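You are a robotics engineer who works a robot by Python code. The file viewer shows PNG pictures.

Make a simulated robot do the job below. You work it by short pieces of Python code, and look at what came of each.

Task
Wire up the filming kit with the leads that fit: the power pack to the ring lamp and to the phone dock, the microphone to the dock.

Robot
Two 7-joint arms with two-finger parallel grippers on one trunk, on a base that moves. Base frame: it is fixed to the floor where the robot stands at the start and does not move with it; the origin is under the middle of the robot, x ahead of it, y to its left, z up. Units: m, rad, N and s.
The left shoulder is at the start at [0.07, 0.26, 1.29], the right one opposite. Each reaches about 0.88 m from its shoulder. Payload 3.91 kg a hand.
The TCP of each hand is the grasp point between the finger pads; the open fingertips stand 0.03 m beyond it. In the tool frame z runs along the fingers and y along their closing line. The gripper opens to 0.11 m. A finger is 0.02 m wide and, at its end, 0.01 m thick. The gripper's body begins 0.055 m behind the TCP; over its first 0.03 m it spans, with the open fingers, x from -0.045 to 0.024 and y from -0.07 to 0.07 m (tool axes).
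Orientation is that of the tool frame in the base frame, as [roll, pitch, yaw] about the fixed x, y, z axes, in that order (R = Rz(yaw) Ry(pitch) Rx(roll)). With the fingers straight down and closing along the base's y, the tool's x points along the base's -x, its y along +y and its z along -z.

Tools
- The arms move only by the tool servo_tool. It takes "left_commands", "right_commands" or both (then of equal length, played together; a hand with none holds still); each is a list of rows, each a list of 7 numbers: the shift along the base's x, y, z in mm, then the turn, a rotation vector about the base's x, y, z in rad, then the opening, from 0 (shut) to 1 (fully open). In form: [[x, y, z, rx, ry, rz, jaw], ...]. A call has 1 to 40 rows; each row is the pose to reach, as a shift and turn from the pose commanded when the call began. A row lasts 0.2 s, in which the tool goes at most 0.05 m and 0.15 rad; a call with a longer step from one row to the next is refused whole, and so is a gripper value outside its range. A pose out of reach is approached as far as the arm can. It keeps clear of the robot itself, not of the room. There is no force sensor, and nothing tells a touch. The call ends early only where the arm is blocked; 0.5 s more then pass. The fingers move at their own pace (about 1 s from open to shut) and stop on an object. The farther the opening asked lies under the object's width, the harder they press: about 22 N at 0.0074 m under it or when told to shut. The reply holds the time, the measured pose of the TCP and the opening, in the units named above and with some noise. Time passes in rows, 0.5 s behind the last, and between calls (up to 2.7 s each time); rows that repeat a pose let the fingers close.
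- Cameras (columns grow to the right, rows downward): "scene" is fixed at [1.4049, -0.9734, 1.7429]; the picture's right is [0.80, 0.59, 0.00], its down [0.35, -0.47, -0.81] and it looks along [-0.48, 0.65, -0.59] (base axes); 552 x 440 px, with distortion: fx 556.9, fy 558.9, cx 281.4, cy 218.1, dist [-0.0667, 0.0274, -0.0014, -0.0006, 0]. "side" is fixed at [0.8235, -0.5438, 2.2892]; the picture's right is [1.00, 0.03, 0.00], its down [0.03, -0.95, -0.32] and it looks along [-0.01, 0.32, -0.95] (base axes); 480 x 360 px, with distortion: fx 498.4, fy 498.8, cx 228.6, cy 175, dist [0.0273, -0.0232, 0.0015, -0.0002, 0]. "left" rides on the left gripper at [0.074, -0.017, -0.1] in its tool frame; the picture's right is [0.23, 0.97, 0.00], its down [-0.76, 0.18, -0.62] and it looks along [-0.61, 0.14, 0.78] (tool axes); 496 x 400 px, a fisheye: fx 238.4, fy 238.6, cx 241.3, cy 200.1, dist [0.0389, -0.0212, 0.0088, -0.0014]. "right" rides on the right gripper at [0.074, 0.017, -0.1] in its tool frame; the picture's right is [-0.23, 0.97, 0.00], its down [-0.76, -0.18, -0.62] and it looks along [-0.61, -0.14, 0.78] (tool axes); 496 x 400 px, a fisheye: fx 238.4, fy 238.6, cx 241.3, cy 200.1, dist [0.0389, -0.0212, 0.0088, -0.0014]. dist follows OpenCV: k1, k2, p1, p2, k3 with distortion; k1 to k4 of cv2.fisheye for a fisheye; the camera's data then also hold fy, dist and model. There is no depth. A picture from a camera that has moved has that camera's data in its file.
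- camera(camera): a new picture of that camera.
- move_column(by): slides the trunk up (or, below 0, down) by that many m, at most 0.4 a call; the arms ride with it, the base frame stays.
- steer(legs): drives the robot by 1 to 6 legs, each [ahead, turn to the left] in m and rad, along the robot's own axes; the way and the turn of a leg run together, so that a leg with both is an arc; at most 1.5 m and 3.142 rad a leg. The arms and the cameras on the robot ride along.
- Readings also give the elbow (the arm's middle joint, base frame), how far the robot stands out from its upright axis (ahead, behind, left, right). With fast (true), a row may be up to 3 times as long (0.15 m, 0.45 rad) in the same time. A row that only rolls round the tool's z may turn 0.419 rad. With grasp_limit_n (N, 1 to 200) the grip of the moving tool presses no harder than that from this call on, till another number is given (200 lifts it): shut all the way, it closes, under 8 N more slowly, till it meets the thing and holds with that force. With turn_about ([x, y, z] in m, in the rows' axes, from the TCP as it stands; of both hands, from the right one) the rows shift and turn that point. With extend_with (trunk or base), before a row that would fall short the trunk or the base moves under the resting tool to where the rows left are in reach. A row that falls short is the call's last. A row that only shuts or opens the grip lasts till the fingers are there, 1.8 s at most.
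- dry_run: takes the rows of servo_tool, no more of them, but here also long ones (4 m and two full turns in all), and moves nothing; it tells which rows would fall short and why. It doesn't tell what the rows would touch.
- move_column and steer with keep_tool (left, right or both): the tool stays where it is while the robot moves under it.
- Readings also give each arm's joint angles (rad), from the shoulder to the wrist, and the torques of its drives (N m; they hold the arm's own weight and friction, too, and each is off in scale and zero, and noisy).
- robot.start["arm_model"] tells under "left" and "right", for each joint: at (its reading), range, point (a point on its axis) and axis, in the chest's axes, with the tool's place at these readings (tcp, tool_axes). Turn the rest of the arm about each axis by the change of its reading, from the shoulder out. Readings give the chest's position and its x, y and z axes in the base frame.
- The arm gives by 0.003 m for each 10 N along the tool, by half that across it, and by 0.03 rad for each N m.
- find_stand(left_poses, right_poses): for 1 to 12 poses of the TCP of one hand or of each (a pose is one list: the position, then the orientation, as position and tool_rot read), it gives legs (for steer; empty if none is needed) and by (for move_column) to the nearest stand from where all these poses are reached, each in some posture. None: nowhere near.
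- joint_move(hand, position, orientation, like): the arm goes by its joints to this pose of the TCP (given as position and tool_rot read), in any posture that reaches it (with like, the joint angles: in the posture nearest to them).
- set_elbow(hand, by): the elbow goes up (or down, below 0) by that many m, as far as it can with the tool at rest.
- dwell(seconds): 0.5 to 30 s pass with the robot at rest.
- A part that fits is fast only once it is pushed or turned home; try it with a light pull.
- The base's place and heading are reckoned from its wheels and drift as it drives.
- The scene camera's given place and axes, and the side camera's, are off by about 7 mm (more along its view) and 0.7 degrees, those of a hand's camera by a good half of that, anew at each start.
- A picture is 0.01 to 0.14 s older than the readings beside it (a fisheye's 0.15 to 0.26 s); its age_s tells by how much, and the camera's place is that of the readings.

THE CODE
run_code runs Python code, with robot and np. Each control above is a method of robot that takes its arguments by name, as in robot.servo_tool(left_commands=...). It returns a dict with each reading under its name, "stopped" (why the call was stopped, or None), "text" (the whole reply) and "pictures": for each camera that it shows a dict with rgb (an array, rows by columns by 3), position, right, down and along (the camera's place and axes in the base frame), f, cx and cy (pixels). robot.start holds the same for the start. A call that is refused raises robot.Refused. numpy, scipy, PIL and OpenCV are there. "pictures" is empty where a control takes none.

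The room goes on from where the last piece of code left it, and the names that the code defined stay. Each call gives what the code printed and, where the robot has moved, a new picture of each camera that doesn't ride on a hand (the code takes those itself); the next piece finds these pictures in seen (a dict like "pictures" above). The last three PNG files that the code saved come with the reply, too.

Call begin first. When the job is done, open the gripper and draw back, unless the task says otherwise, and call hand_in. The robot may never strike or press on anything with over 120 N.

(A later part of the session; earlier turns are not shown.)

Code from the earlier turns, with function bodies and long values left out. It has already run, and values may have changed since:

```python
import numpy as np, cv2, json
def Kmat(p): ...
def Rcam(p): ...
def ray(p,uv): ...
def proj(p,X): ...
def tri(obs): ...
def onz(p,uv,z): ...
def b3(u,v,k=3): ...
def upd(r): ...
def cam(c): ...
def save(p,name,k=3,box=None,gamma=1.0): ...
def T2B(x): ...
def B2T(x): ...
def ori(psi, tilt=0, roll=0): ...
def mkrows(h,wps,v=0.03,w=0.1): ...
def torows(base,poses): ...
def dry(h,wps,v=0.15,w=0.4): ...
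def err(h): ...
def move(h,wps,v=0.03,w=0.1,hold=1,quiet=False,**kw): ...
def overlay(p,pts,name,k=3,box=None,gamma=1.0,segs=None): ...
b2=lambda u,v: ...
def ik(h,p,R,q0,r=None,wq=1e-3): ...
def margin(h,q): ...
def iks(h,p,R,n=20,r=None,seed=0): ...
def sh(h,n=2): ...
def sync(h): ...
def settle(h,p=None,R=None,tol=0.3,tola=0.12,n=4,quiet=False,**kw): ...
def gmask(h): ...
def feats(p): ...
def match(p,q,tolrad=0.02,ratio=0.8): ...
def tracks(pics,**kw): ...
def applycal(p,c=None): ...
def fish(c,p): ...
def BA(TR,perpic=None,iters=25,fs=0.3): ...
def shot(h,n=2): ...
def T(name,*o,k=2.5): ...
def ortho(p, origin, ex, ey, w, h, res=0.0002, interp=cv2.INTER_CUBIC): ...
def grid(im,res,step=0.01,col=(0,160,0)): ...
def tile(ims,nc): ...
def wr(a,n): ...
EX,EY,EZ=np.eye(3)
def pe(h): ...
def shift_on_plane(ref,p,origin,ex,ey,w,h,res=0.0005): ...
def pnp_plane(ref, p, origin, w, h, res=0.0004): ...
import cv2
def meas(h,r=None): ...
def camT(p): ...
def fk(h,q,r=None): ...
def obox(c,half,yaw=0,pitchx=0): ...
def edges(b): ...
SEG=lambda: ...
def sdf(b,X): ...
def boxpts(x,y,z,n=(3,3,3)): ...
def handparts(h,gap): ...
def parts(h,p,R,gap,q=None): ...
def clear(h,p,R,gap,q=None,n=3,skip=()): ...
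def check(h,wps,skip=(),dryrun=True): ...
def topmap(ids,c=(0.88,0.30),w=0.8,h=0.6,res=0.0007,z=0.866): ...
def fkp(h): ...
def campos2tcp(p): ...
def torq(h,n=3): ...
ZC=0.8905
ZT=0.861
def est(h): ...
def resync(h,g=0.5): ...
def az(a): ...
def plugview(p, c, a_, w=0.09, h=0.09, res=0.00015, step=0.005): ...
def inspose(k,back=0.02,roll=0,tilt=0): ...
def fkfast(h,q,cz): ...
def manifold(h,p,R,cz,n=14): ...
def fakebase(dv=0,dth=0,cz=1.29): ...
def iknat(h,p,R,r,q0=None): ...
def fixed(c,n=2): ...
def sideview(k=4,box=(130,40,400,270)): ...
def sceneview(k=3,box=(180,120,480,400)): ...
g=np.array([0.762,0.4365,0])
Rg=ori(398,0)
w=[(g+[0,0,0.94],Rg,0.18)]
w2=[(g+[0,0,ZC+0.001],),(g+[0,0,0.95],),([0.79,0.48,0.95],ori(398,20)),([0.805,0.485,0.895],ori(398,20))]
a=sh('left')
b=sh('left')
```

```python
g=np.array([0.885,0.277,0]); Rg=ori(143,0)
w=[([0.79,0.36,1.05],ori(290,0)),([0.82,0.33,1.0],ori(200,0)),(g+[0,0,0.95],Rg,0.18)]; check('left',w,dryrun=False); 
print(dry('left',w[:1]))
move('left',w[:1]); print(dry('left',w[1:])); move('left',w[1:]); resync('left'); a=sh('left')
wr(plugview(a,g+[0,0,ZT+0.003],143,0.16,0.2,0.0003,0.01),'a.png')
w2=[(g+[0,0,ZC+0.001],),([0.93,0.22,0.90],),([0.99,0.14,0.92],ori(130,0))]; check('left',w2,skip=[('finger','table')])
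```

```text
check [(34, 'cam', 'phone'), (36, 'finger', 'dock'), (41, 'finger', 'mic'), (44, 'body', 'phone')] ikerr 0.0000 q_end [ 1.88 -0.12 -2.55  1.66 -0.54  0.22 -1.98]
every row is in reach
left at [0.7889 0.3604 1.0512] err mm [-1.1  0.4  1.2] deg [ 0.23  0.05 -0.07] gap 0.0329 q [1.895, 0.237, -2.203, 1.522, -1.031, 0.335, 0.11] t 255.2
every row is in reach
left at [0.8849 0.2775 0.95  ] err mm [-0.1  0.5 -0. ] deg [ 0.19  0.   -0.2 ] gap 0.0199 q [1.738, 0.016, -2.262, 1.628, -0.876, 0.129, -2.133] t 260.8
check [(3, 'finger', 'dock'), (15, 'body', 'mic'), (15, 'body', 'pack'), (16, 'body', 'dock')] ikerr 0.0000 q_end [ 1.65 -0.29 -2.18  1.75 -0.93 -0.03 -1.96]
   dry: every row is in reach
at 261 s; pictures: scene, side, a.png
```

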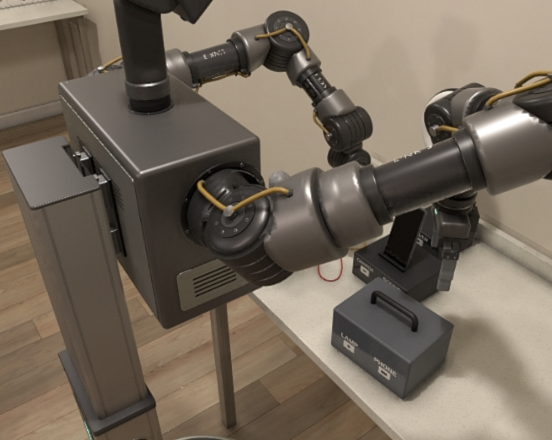

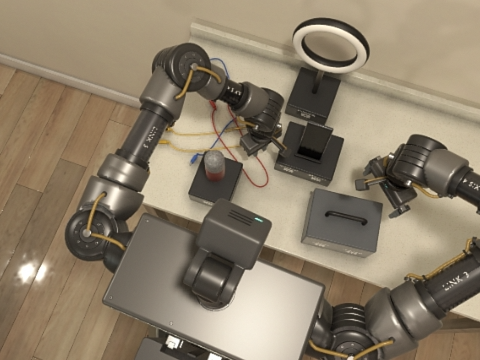

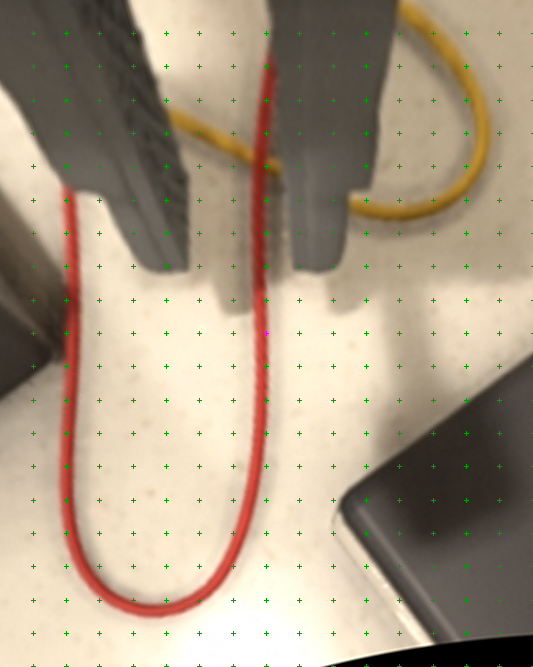

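```python
g=g+az(233)*0.002
move('left',[(g+[0,0,ZC+0.0012],)],v=0.012)
move('left',[(None,None,0.0)],hold=2)
w=[(g+[0,0,0.903],),([0.913,0.225,0.905],),([0.935,0.20,0.905],ori(138,0))]; check('left',w,skip=[('finger','table')],dryrun=False)
move('left',w,v=0.012); a=sh('left')
save(a,'a.png',3,(100,20,400,260)); wr(sideview(3),'b.png')
```

```text
left at [0.8826 0.2747 0.8917] err mm [-1.2 -0.8  0. ] deg [ 0.03 -0.02 -0.15] gap 0.0199 q [1.6, 0.012, -2.26, 1.536, -0.881, 0.052, -2.199] t 262.7
left at [0.882  0.2746 0.8916] err mm [-1.8 -0.8 -0.1] deg [ 0.03 -0.02 -0.15] gap 0.0034 q [1.6, 0.012, -2.262, 1.534, -0.881, 0.052, -2.201] t 263.7
check [(21, 'finger', 'dock'), (23, 'body', 'micbody'), (27, 'body', 'mic'), (28, 'body', 'dock')] ikerr 0.0000 q_end [ 1.61 -0.11 -2.2   1.7  -0.94 -0.03 -2.04]
left at [0.9349 0.2007 0.9052] err mm [-0.1  0.7  0.2] deg [ 0.11 -0.02  0.16] gap 0.0034 q [1.609, -0.103, -2.194, 1.698, -0.944, -0.04, -2.037] t 266.1
at 267 s; pictures: scene, side, a.png, b.png
```

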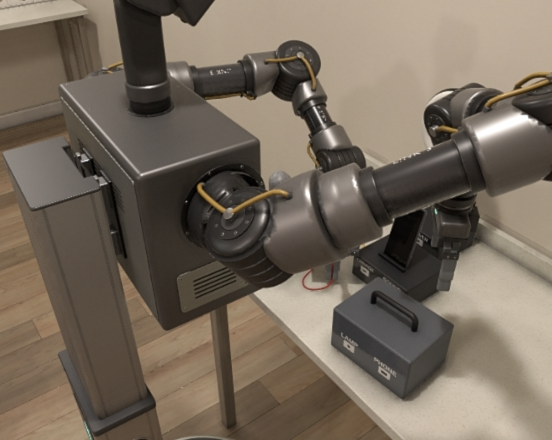

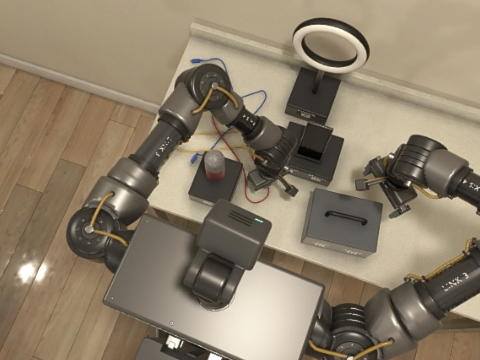

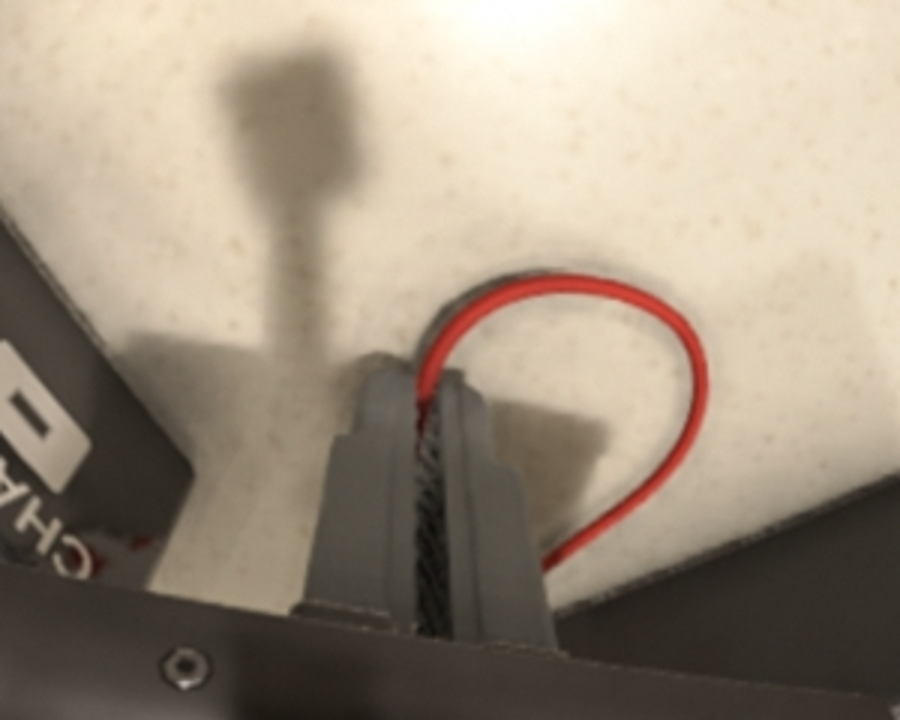

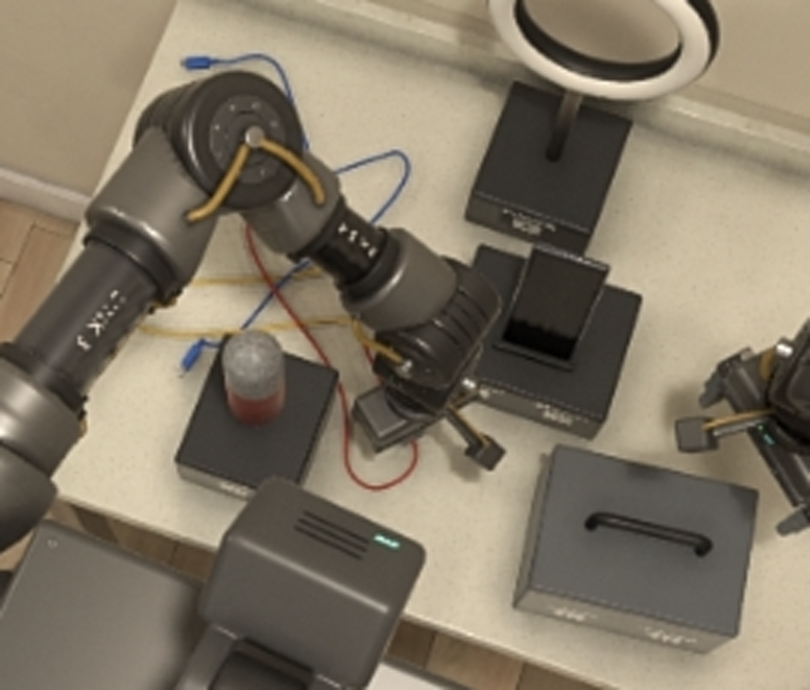

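```python
w=[([0.975,0.145,0.905],ori(125,0))]; check('left',w,skip=[('finger','table')],dryrun=False)
move('left',w,v=0.02); wr(sideview(3),'b.png')
```

```text
check [(26, 'body', 'pack'), (30, 'body', 'dock'), (34, 'body', 'mic'), (37, 'cam', 'pack')] ikerr 0.0000 q_end [ 1.6  -0.24 -2.18  1.75 -0.96 -0.07 -2.09]
left at [0.9741 0.1448 0.9045] err mm [-0.9 -0.2 -0.5] deg [ 0.15 -0.01  0.03] gap 0.0034 q [1.534, -0.195, -2.087, 1.74, -1.073, -0.122, -2.128] t 268.5
at 269 s; pictures: scene, side, b.png
```

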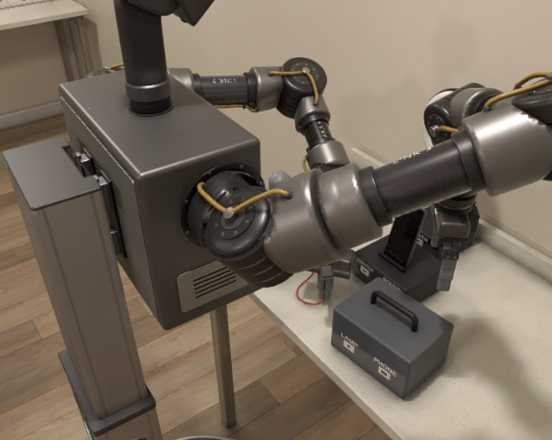

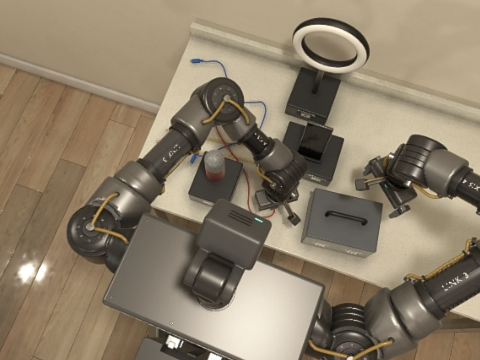

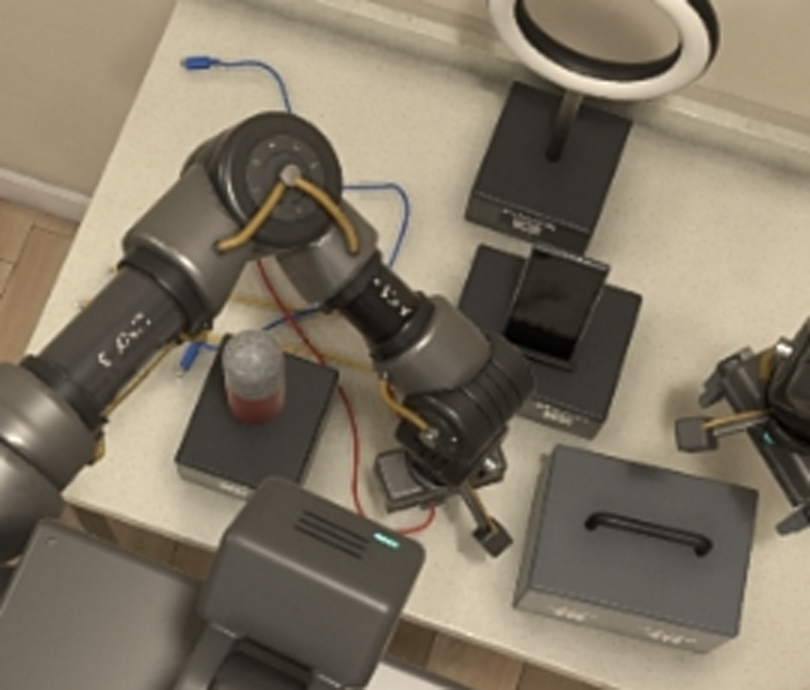

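```python
move('left',[([0.975,0.145,0.895],)],v=0.01); move('left',[(None,None,0.18)],hold=2)
w=[([0.975,0.145,1.0],None,0.5),([0.93,0.20,1.13],ori(135,0),0.9),([0.87,0.25,1.17],ori(135,0))]; check('left',w); move('left',w); a=sh('left')
wr(tile(topmap([a],(0.8,0.3),0.5,0.44,0.0005),1),'a.png')
```

```text
left at [0.9742 0.1458 0.8948] err mm [-0.8  0.8 -0.2] deg [ 0.21 -0.1   0.03] gap 0.0034 q [1.515, -0.201, -2.103, 1.717, -1.063, -0.131, -2.143] t 269.7
left at [0.9744 0.1461 0.8946] err mm [-0.6  1.1 -0.4] deg [ 0.15 -0.01  0.03] gap 0.0202 q [1.515, -0.201, -2.103, 1.716, -1.063, -0.131, -2.145] t 270.7
check [(25, 'finger', 'table'), (26, 'body', 'pack'), (32, 'finger', 'micbody'), (46, 'cam', 'pack')] ikerr 0.0000 q_end [ 2.05  0.19 -1.83  1.85 -1.29  0.4  -2.21]
   dry: every row is in reach
left at [0.8684 0.2501 1.1716] err mm [-1.6  0.1  1.6] deg [ 0.06 -0.31 -0.11] gap 0.0989 q [2.079, 0.194, -1.873, 1.864, -1.23, 0.419, -2.204] t 273.7
at 274 s; pictures: scene, side, a.png
```

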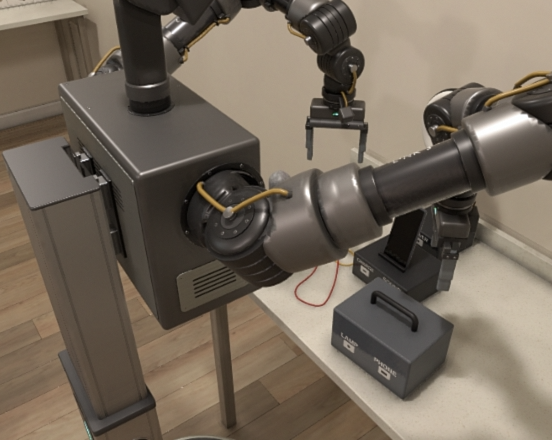

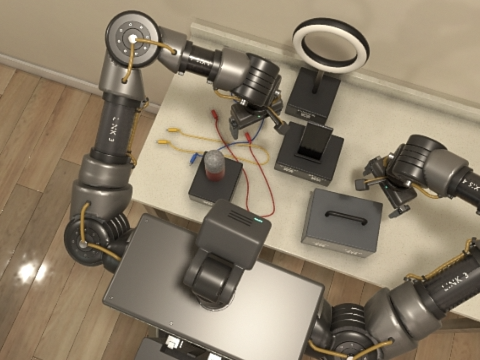

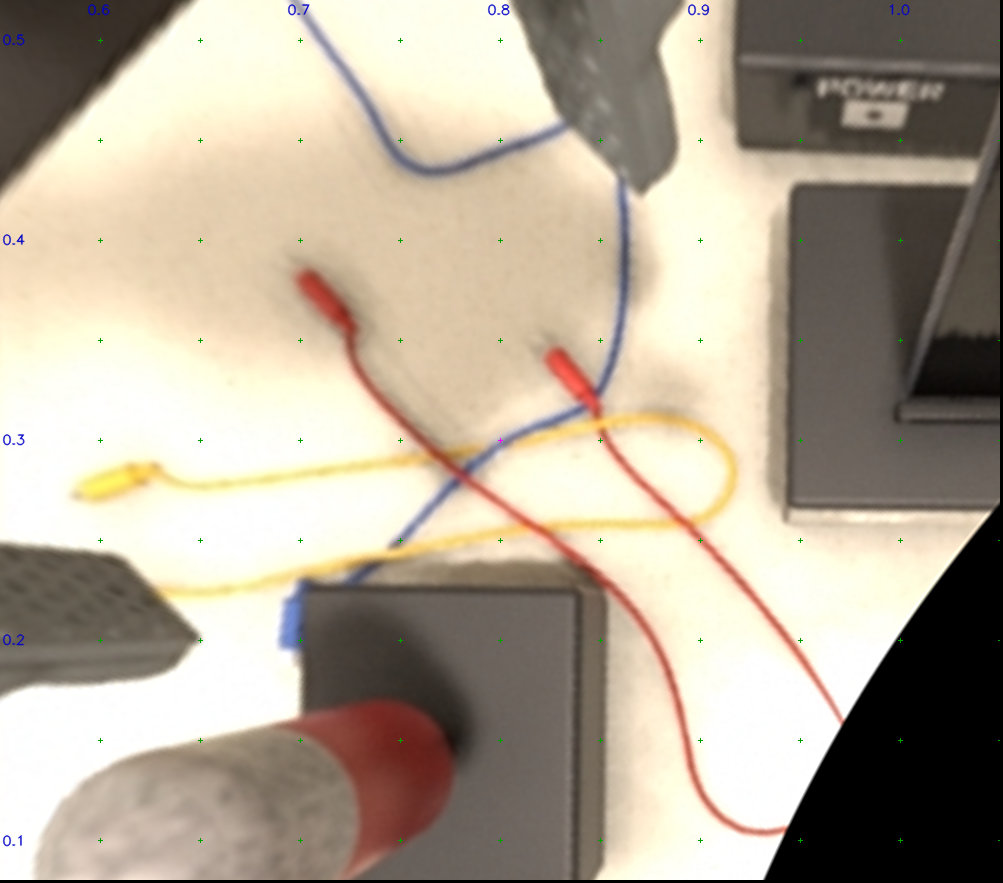

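```python
g=np.array([0.925,0.222,0]); Rg=ori(130,0)
w=[([0.91,0.22,1.10],Rg,0.16),(g+[0,0,0.95],Rg)]; check('left',w+[(g+[0,0,ZC+0.001],)],skip=[('finger','table')]); move('left',w); resync('left'); a=sh('left')
wr(plugview(a,g+[0,0,ZT+0.002],130,0.1,0.1,0.00025,0.01),'a.png')
```

```text
check [(10, 'finger', 'dock'), (15, 'body', 'mic'), (16, 'body', 'dock'), (24, 'body', 'phone')] ikerr 0.0000 q_end [ 1.54 -0.05 -2.15  1.61 -0.99 -0.05 -2.3 ]
   dry: every row is in reach
left at [0.9247 0.2235 0.9486] err mm [-0.3  1.5 -1.4] deg [-0.01  0.19 -0.15] gap 0.0173 q [1.653, -0.024, -2.079, 1.716, -1.056, 0.012, -2.238] t 276.7
at 277 s; pictures: scene, side, a.png
```

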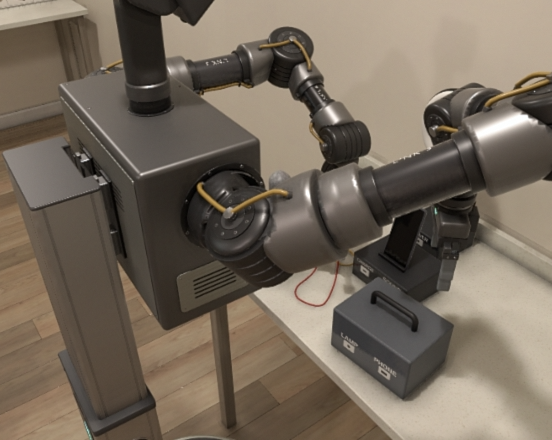

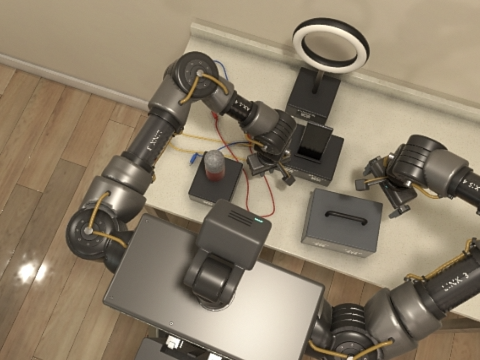

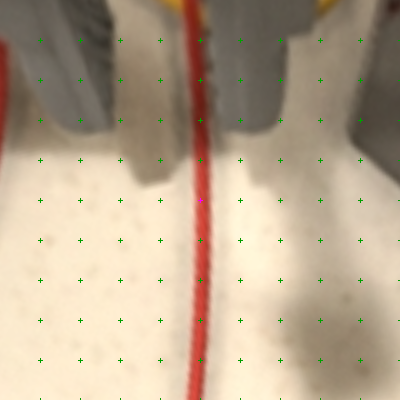

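```python
move('left',[(g+[0,0,ZC+0.0012],)],v=0.012)
move('left',[(None,None,0.0)],hold=2)
w=[([0.915,0.23,0.95],),([0.90,0.25,1.10],ori(130,0))]; check('left',w,skip=[('finger','table')],dryrun=False)
move('left',w,v=0.015); a=sh('left')
save(a,'a.png',3,(100,20,400,260)); wr(tile([sideview(3),sceneview(2.5)],2),'b.png')
```

```text
left at [0.9245 0.2225 0.8912] err mm [-0.5  0.5 -0.5] deg [-0.01  0.19 -0.15] gap 0.0173 q [1.543, -0.049, -2.143, 1.613, -1.004, -0.049, -2.306] t 278.6
left at [0.923  0.2233 0.8937] err mm [-2.   1.3  2. ] deg [-0.01  0.19 -0.15] gap 0.0033 q [1.543, -0.049, -2.143, 1.616, -1.002, -0.051, -2.304] t 279.6
check [(18, 'finger', 'dock'), (29, 'body', 'phone'), (35, 'body', 'mic'), (36, 'body', 'dock')] ikerr 0.0000 q_end [ 1.94  0.09 -1.93  1.81 -1.17  0.29 -2.25]
left at [0.8999 0.2508 1.1003] err mm [-0.1  0.8  0.3] deg [-0.01  0.19 -0.15] gap 0.0032 q [1.941, 0.094, -1.934, 1.803, -1.171, 0.286, -2.26] t 283.0
at 284 s; pictures: scene, side, a.png, b.png
```

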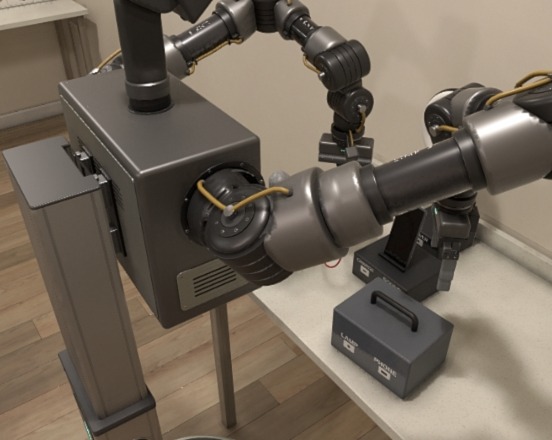

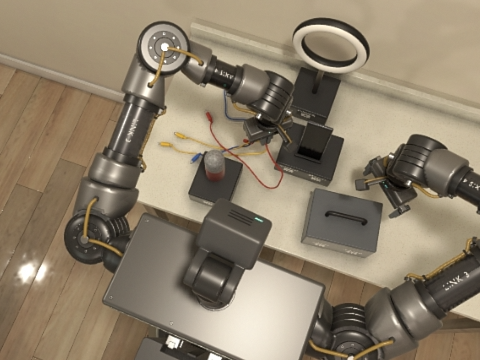

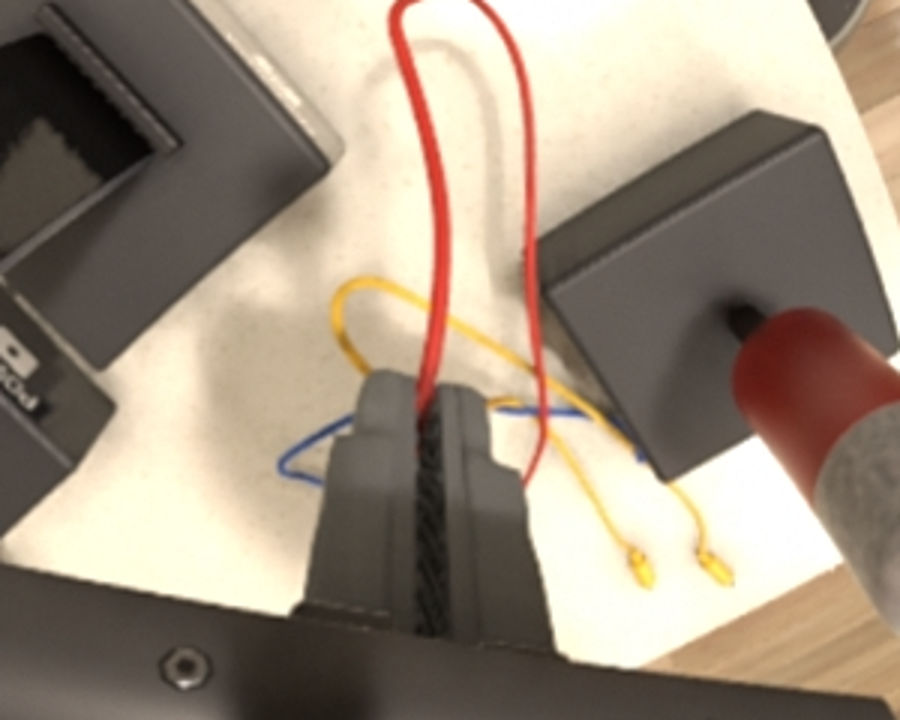

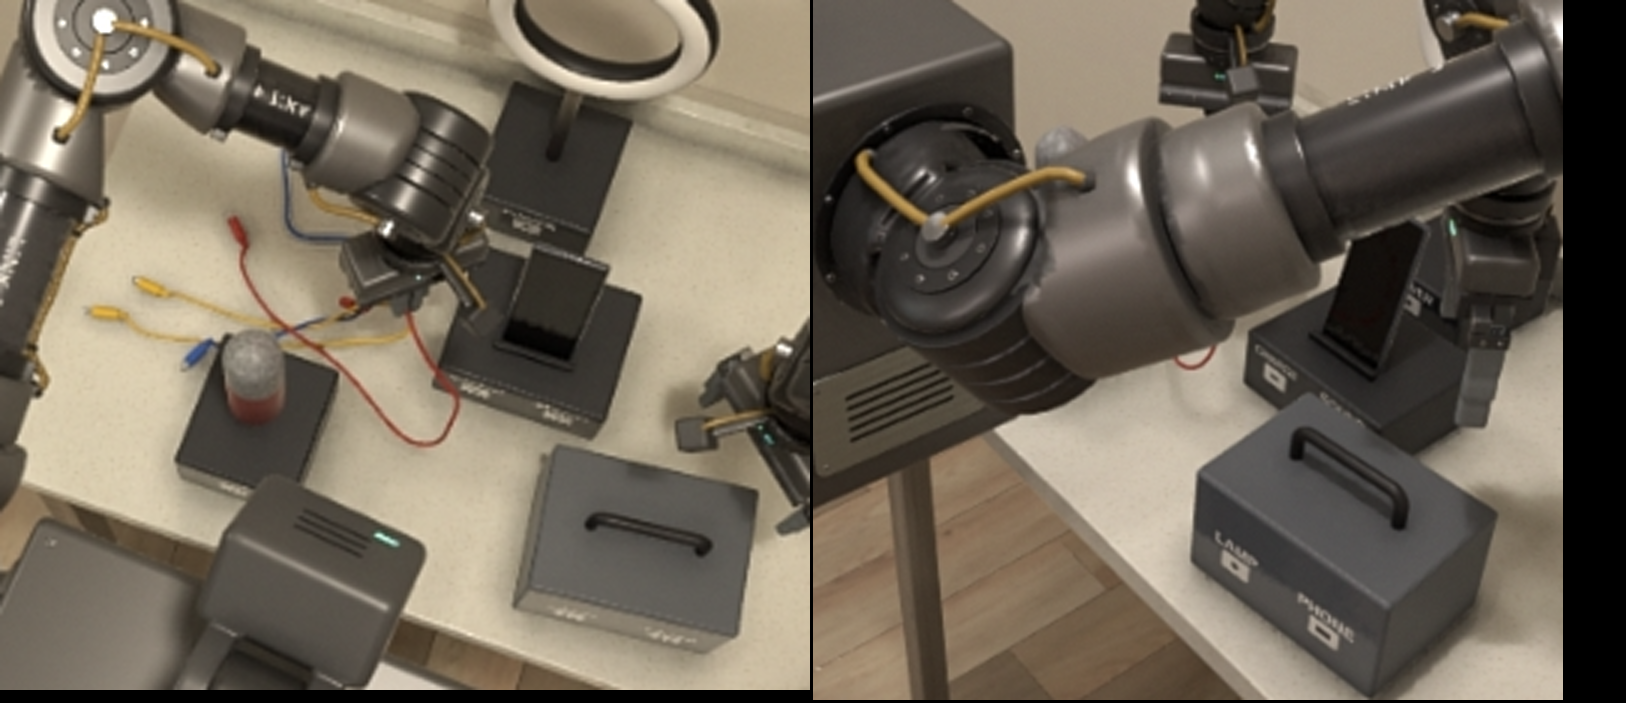

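```python
sync('right')
w=[([1.24,0.18,1.14],ori(-40,0),1.0),([1.24,0.18,1.14],ori(-120,0))]; check('right',w); move('right',w)
w=[([1.20,0.16,1.12],ori(-200,10)),([1.12,0.14,1.08],ori(-210,35))]; check('right',w); move('right',w); a=sh('right')
wr(overlay(a,[],None,4,(100,40,420,260))[::-1,::-1],'a.png')
```

```text
check [(95, 'finger', 'handle'), (129, 'finger', 'pack'), (143, 'finger', 'phone'), (173, 'body', 'phone')] ikerr 0.0000 q_end [ 2.21  0.74 -2.16  2.24 -1.19  0.28  0.31]
   dry: every row is in reach
right at [1.2403 0.1792 1.1403] err mm [ 0.3 -0.8  0.3] deg [-0.    0.11 -0.09] gap 0.11 q [2.218, 0.75, -2.162, 2.241, -1.19, 0.286, 0.304] t 293.3
check [(60, 'finger', 'handle'), (81, 'finger', 'pack'), (106, 'body', 'handle'), (120, 'cam', 'handle')] ikerr 0.0063 q_end [ 2.12  0.75 -2.57  2.51 -0.28 -0.37  1.78]
   dry: right hand would fall short: row 6 (row 6: joint 3, 4 at its end (1 is at the shoulder); short by 0.019 m and 0.105 rad; the last pose is in reach with the trunk moved by 0.05 m; with extend_with the robot looks for a place from which the rows are in reach)
right at [1.1341 0.1439 1.0891] err mm [14.1  3.9  9.1] deg [-2.08 -4.01  1.88] gap 0.11 q [2.196, 0.738, -2.546, 2.512, -0.389, -0.283, 1.84] t 298.4
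at 299 s; pictures: scene, side, a.png
```

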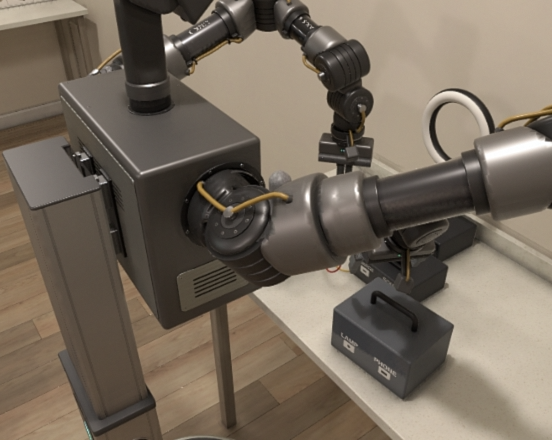

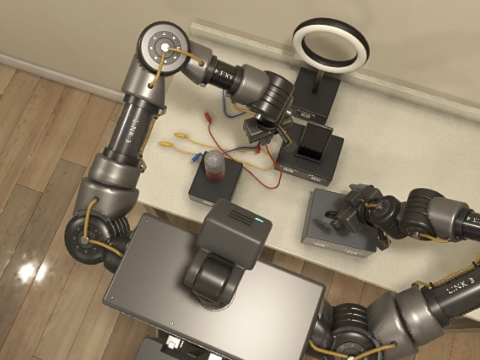

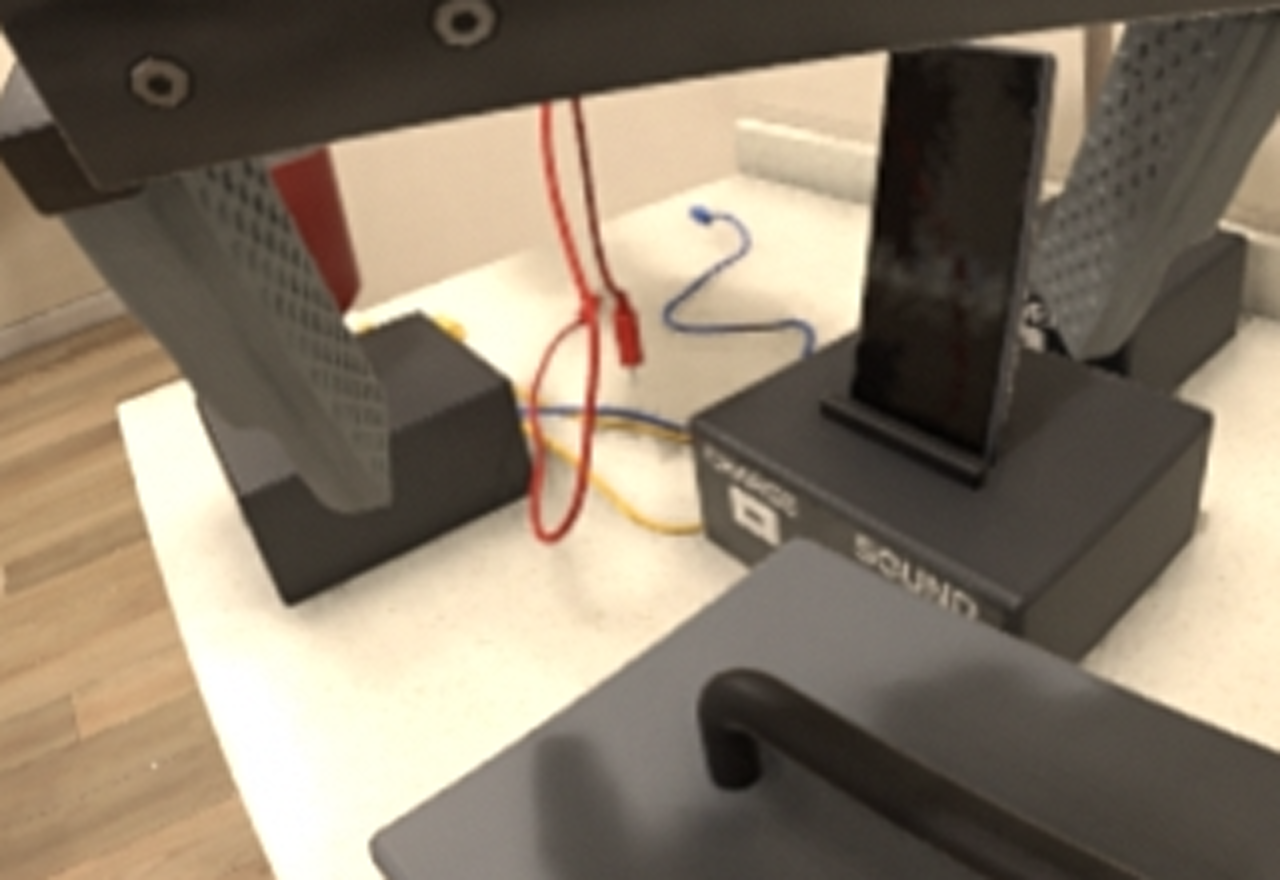

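```python
sync('right')
w=[([1.27,0.20,1.14],ori(-195,15))]; check('right',w); move('right',w)
w=[([0.955,0.19,1.10],ori(125,0)),([0.955,0.19,1.055],),([0.975,0.13,0.99],ori(115,0)),([1.0,0.065,0.905],ori(115,0)),([1.0,0.06,0.896],)]; check('left',w,skip=[('finger','table')])
```

```text
check [(67, 'finger', 'handle'), (96, 'finger', 'pack'), (128, 'body', 'handle'), (141, 'cam', 'handle')] ikerr 0.0000 q_end [ 2.43  0.86 -2.56  2.15 -0.79  0.35  1.39]
   dry: every row is in reach
right at [1.27   0.2013 1.1385] err mm [-0.   1.3 -1.5] deg [-0.36  0.29 -0.09] gap 0.11 q [2.218, 0.983, -2.194, 2.124, -1.07, 0.333, 1.346] t 300.7
check [(7, 'body', 'pack'), (53, 'body', 'micbody'), (54, 'flange', 'pack'), (60, 'body', 'handle')] ikerr 0.0000 q_end [ 1.52 -0.37 -2.13  1.84 -1.06 -0.18 -2.04]
   dry: every row is in reach
at 302 s; pictures: scene, side
```

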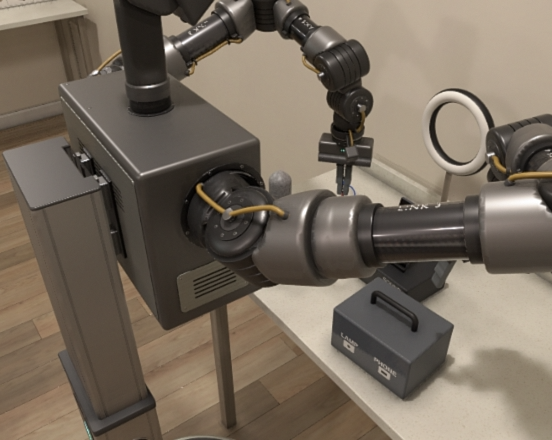

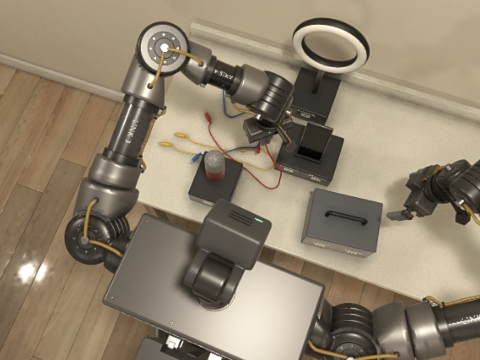

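```python
w=[([0.955,0.18,1.10],ori(125,0)),([0.955,0.18,1.055],),([0.968,0.125,0.99],ori(112,0)),([0.98,0.07,0.905],ori(112,0)),([0.98,0.065,0.896],)]
move('left',w,v=0.018); move('left',[(None,None,0.18)],hold=2)
w=[([0.98,0.065,0.98],None,0.4),([0.95,0.16,1.08],ori(112,0),0.9)]; check('left',w); move('left',w); a=sh('left')
wr(tile(topmap([a],(0.9,0.24),0.4,0.4,0.0005),1),'a.png')
```

```text
left at [0.9799 0.0648 0.897 ] err mm [-0.1 -0.2  1. ] deg [ 0.29 -0.1   0.2 ] gap 0.0023 q [1.435, -0.281, -2.053, 1.88, -1.185, -0.26, -2.126] t 306.3
left at [0.9802 0.0649 0.8971] err mm [ 0.2 -0.1  1.1] deg [ 0.29 -0.1   0.2 ] gap 0.0193 q [1.436, -0.281, -2.053, 1.88, -1.185, -0.258, -2.126] t 307.4
check [(26, 'finger', 'table'), (27, 'body', 'pack'), (44, 'finger', 'pack'), (53, 'body', 'micbody')] ikerr 0.0000 q_end [ 1.82 -0.04 -1.76  1.98 -1.29  0.15 -2.26]
   dry: every row is in reach
left at [0.9506 0.159  1.0799] err mm [ 0.6 -1.  -0.1] deg [-0.17 -0.03  0.14] gap 0.0986 q [1.871, -0.051, -1.813, 1.981, -1.215, 0.176, -2.243] t 309.3
at 310 s; pictures: scene, side, a.png
```

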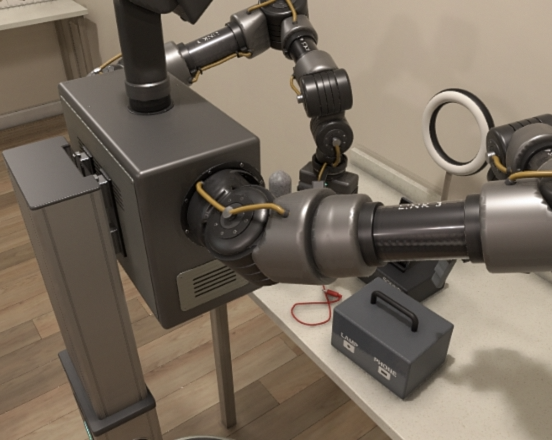

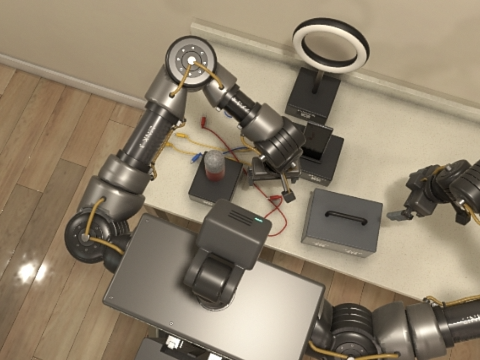

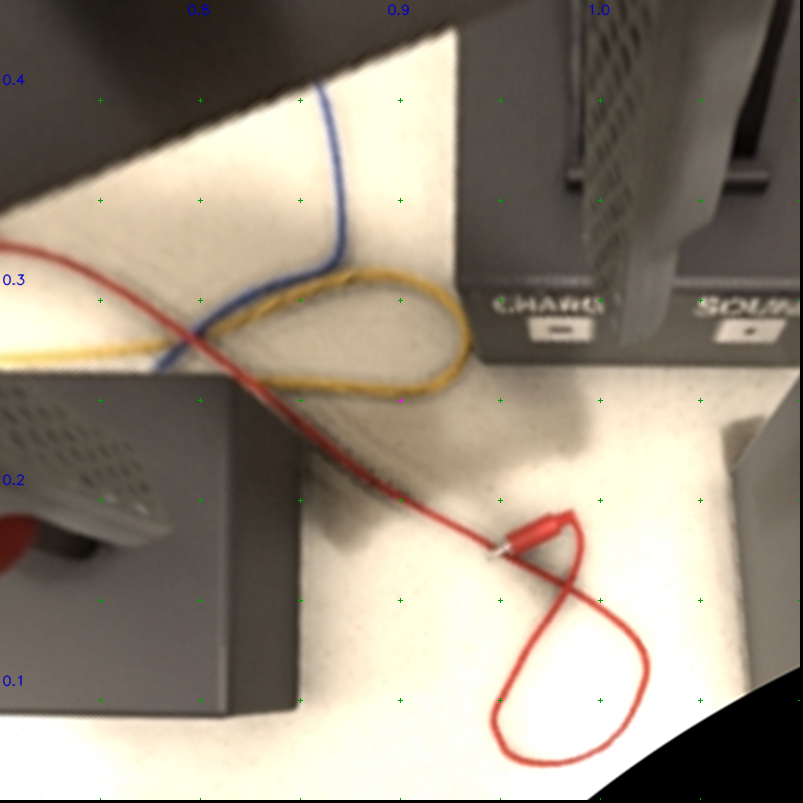

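```python
cR=np.array([0.967,0.173,0]); 
w=[(cR+[0,0,1.0],ori(160,0),0.4),(cR+[0,0,0.945],ori(205,10))]; check('left',w); move('left',w); resync('left'); a=sh('left')
wr(plugview(a,cR+[0,0,ZT+0.006],205,0.08,0.08,0.00012),'a.png')
```

```text
check [(45, 'finger', 'dock'), (51, 'body', 'micbody'), (52, 'cam', 'pack'), (53, 'finger', 'table')] ikerr 0.0000 q_end [ 1.52 -0.21 -1.92  1.54 -1.36  0.07 -0.89]
   dry: every row is in reach
left at [0.967  0.1737 0.9464] err mm [-0.   0.7  1.4] deg [ 0.04 -0.01  0.01] gap 0.0437 q [1.587, -0.232, -2.018, 1.571, -1.25, 0.129, -0.852] t 313.8
at 314 s; pictures: scene, side, a.png
```

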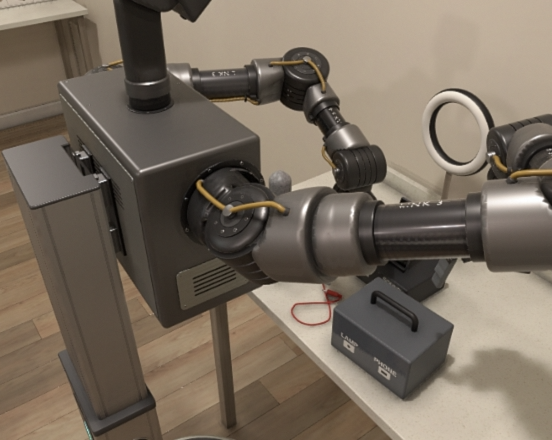

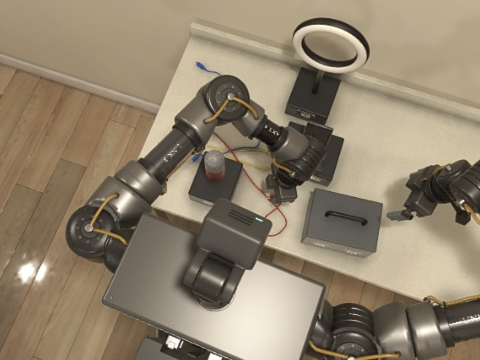

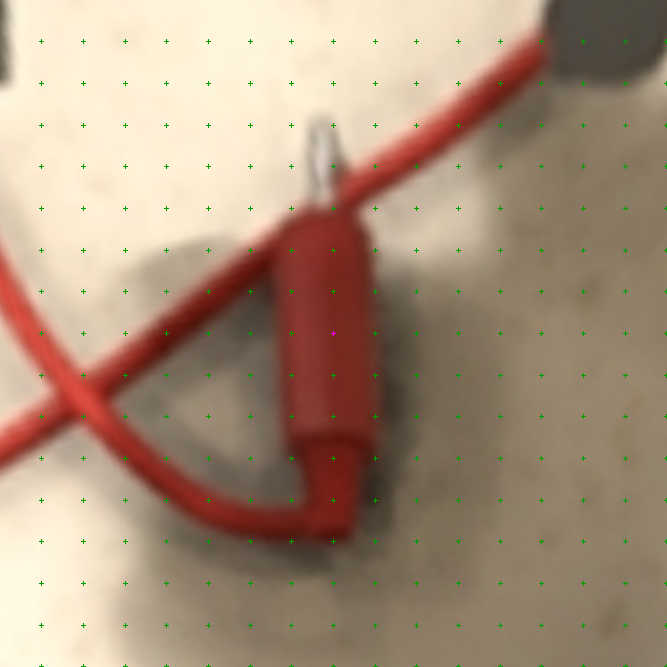

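```python
w=[([0.965,0.16,0.97],ori(250,5)),([0.965,0.145,0.95],ori(295,10))]; check('left',w); move('left',w); b=sh('left')
def zoom(p,X,half=22,k=12,pts=(),segs=None,gamma=1.0):
    uv=proj(p,X) if len(X)==3 else np.array(X); x0,y0=int(round(uv[0]))-half,int(round(uv[1]))-half
    im=overlay(p,pts,None,k,(x0,y0,x0+2*half,y0+2*half),gamma,segs)
    for x in range((x0//10+1)*10,x0+2*half,10):
        X_=int((x-x0+.5)*k); cv2.line(im,(X_,0),(X_,8),(0,255,255),1); cv2.putText(im,str(x),(X_-13,22),0,0.42,(0,255,255),1,cv2.LINE_AA)
        for y in range((y0//10+1)*10,y0+2*half,10): cv2.circle(im,(X_,int((y-y0+.5)*k)),1,(0,255,255),-1)
    for y in range((y0//10+1)*10,y0+2*half,10):
        Y_=int((y-y0+.5)*k); cv2.line(im,(0,Y_),(8,Y_),(0,255,255),1); cv2.putText(im,str(y),(10,Y_+5),0,0.42,(0,255,255),1,cv2.LINE_AA)
    print('zoom pic',p.get('id'),'x0,y0,k',x0,y0,k)
    return im
wr(tile([zoom(p,cR+[0,0,ZT+0.006],40,8) for p in (a,b)],2),'a.png')
```

```text
check [(49, 'cam', 'phone'), (49, 'finger', 'dock'), (53, 'body', 'pack'), (57, 'finger', 'table')] ikerr 0.0000 q_end [ 1.42 -0.01 -1.77  1.76 -1.29 -0.05  0.69]
   dry: every row is in reach
left at [0.9653 0.1443 0.9512] err mm [ 0.3 -0.7  1.2] deg [ 0.15  0.03 -0.08] gap 0.0437 q [1.52, -0.03, -1.866, 1.801, -1.18, 0.009, 0.74] t 318.0
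zoom pic 73 x0,y0,k 203 74 8
zoom pic 74 x0,y0,k 229 50 8
at 319 s; pictures: scene, side, a.png
```

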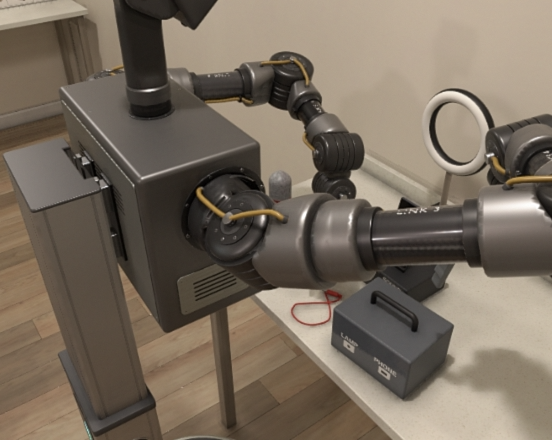

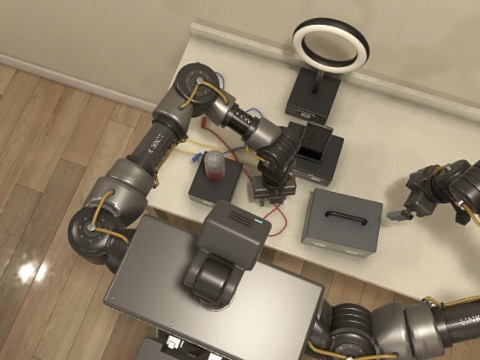

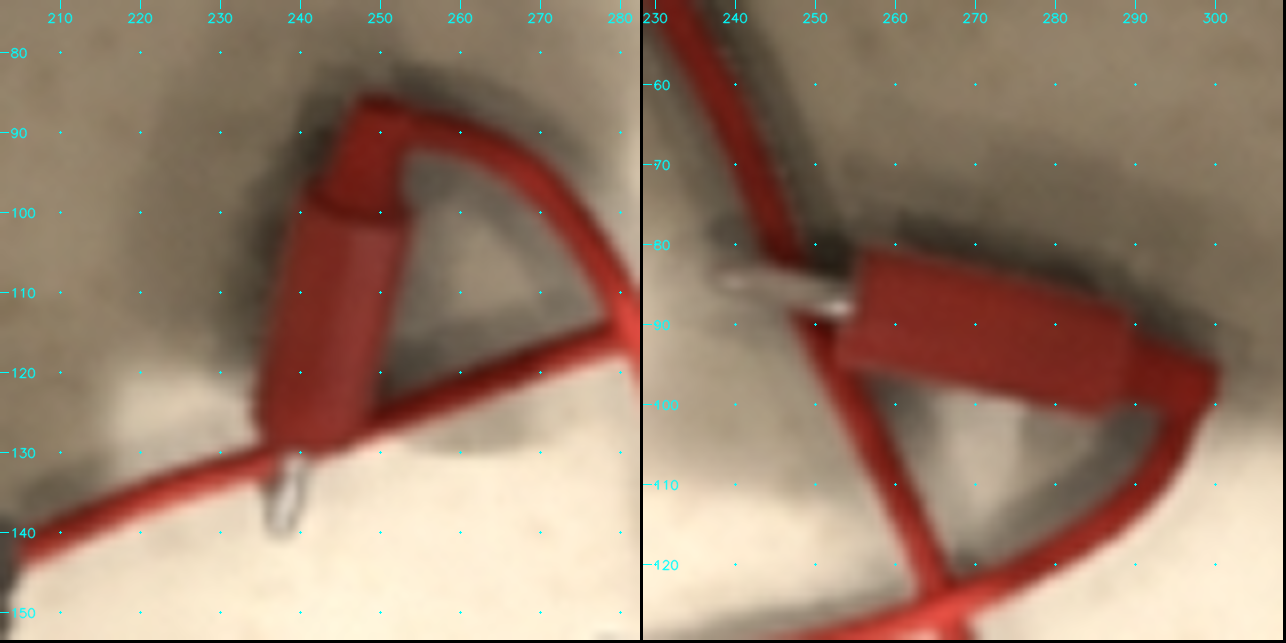

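```python
tip,e1=tri([(a,(237.6,140.0)),(b,(237.8,84.3))]); tail,e2=tri([(a,(250.2,87.6)),(b,(299.8,98.5))]); d=tip-tail
print(tip,e1,tail,e2,np.linalg.norm(d),np.degrees(np.arctan2(d[1],d[0])),np.degrees(np.arcsin(d[2]/np.linalg.norm(d))))
def along_axis(p,uv,o,d):
    r_=ray(p,uv); A=np.stack([d,-r_],1); return np.linalg.lstsq(A,p['position']-o,rcond=None)[0][0]
dn=d/np.linalg.norm(d)
print([round(along_axis(b,x,tip,dn)*1000,1) for x in((237.8,84.3),(254.3,87.5),(288,95.3),(299.8,98.5))])
PL={'red':dict(Lp=.0115,rp=.00175,Lb=.026,rb=.0055,Lr=.0095,r1=.0035,r2=.0027),'yellow':dict(Lp=.009,rp=.00275,Lb=.026,rb=.006,Lr=.0095,r1=.0038,r2=.0028),
    'A':dict(Lp=.009,pw=.012,pt=.0045,Lb=.026,bw=.018,bt=.0085,Lr=.0095),'C':dict(Lp=.0065,pw=.0084,pt=.0026,Lb=.025,bw=.013,bt=.007,Lr=.0095)}
def wire(kind,front,d,up=EZ):
    # front: centre of the body's front face, d: pointing direction
    m=PL[kind]; d=d/np.linalg.norm(d); sd_=np.cross(up,d); sd_/=np.linalg.norm(sd_); u=np.cross(d,sd_); S=[]
    def ring(x,r):
        P=[front+d*x+r*(np.cos(t)*sd_+np.sin(t)*u) for t in np.linspace(0,2*np.pi,13)]; S.extend(zip(P[:-1],P[1:]))
    def rect(x,w,t):
        P=[front+d*x+sd_*w/2*i+u*t/2*j for i,j in((1,1),(-1,1),(-1,-1),(1,-1),(1,1))]; S.extend(zip(P[:-1],P[1:])); return P
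    if 'rb' in m:
        ring(0,m['rb']); ring(-m['Lb'],m['rb']); ring(m['Lp'],m['rp']*.5); ring(-m['Lb']-m['Lr'],m['r2'])
    else:
        P=rect(0,m['bw'],m['bt']);Q=rect(-m['Lb'],m['bw'],m['bt']); S.extend(zip(P,Q)); rect(m['Lp'],m['pw']-.001,m['pt']*.4); rect(0,m['pw'],m['pt'])
    S.append((front+d*m['Lp'],front-d*(m['Lb']+m['Lr'])))
    return S
S=wire('red',tip-dn*PL['red']['Lp'],dn)
wr(tile([zoom(p,cR+[0,0,ZT+0.006],40,8,segs=S) for p in (a,b)],2),'a.png')
```

```text
[0.9457 0.1618 0.8683] [0.35, 0.39] [0.989  0.1838 0.8691] [0.61, 0.55] 0.04852085896492495 -153.08915203555782 -0.9646985876810535
[np.float64(-0.1), np.float64(-12.7), np.float64(-39.1), np.float64(-48.7)]
zoom pic 73 x0,y0,k 203 74 8
zoom pic 74 x0,y0,k 229 50 8
at 319 s; pictures: a.png
```

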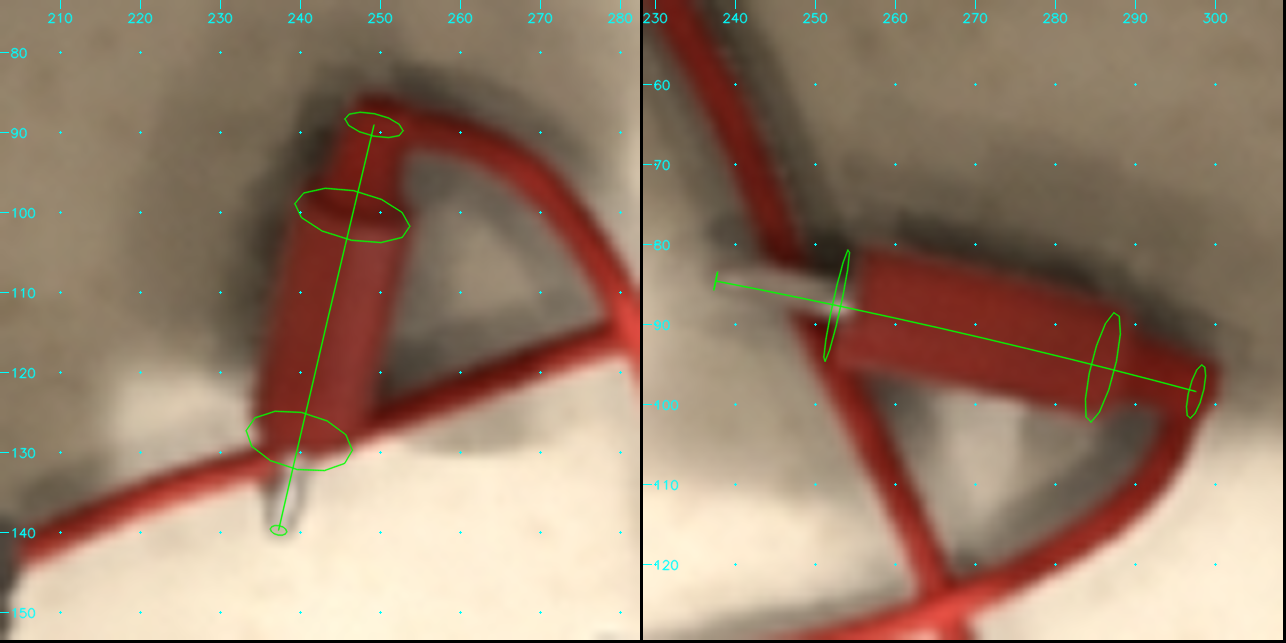

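```python
PL['red'].update(Lp=.0125,Lr=.010)
def graspose(front,a_,tilt,back=0.015,lift=0.0008):
    R=ori(a_,tilt); t=np.radians(tilt); z=ZC-0.03+lift+0.03*np.cos(t)+0.01*abs(np.sin(t))
    p=np.array(front)-az(a_)*(back+(z-0.8665)*np.tan(t)); p[2]=z; return p,R
front=tip-dn*0.0125; pg,Rg=graspose(front,207,10)
w=[([0.965,0.16,0.96],ori(250,10)),(pg+[0,0,0.03],Rg,0.18)]; check('left',w+[(pg,)],skip=[('finger','table')]); move('left',w); resync('left'); 
move('left',[(pg+[0,0,0.012],)],v=0.008); resync('left'); a=sh('left')
move('left',[(pg,)],v=0.005); b=sh('left'); print(est('left'),pg)
wr(tile([overlay(p,[],None,4,(170,80,310,230)) for p in (a,b)],2),'a.png')
```

```text
check [(13, 'body', 'dock'), (14, 'cam', 'pack'), (35, 'body', 'pack'), (35, 'cam', 'dock')] ikerr 0.0000 q_end [ 1.59 -0.32 -2.22  1.48 -1.05  0.19 -0.81]
   dry: every row is in reach
left at [0.9745 0.1761 0.9219] err mm [ 0.2 -0.2 -0.7] deg [-0.3   0.01 -0.1 ] gap 0.0202 q [1.618, -0.283, -2.131, 1.534, -1.122, 0.192, -0.808] t 322.2
left at [0.9751 0.1766 0.9047] err mm [0.8 0.3 0.1] deg [-0.3   0.01  0.01] gap 0.0202 q [1.583, -0.291, -2.159, 1.497, -1.108, 0.178, -0.827] t 323.1
left at [0.9747 0.1771 0.8926] err mm [0.4 0.8 0. ] deg [-0.3   0.01  0.01] gap 0.0202 q [1.499, -0.278, -2.114, 1.438, -1.176, 0.115, -0.888] t 324.4
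[0.9751 0.1772 0.8935] [0.9743 0.1763 0.8926]
at 325 s; pictures: scene, side, a.png
```

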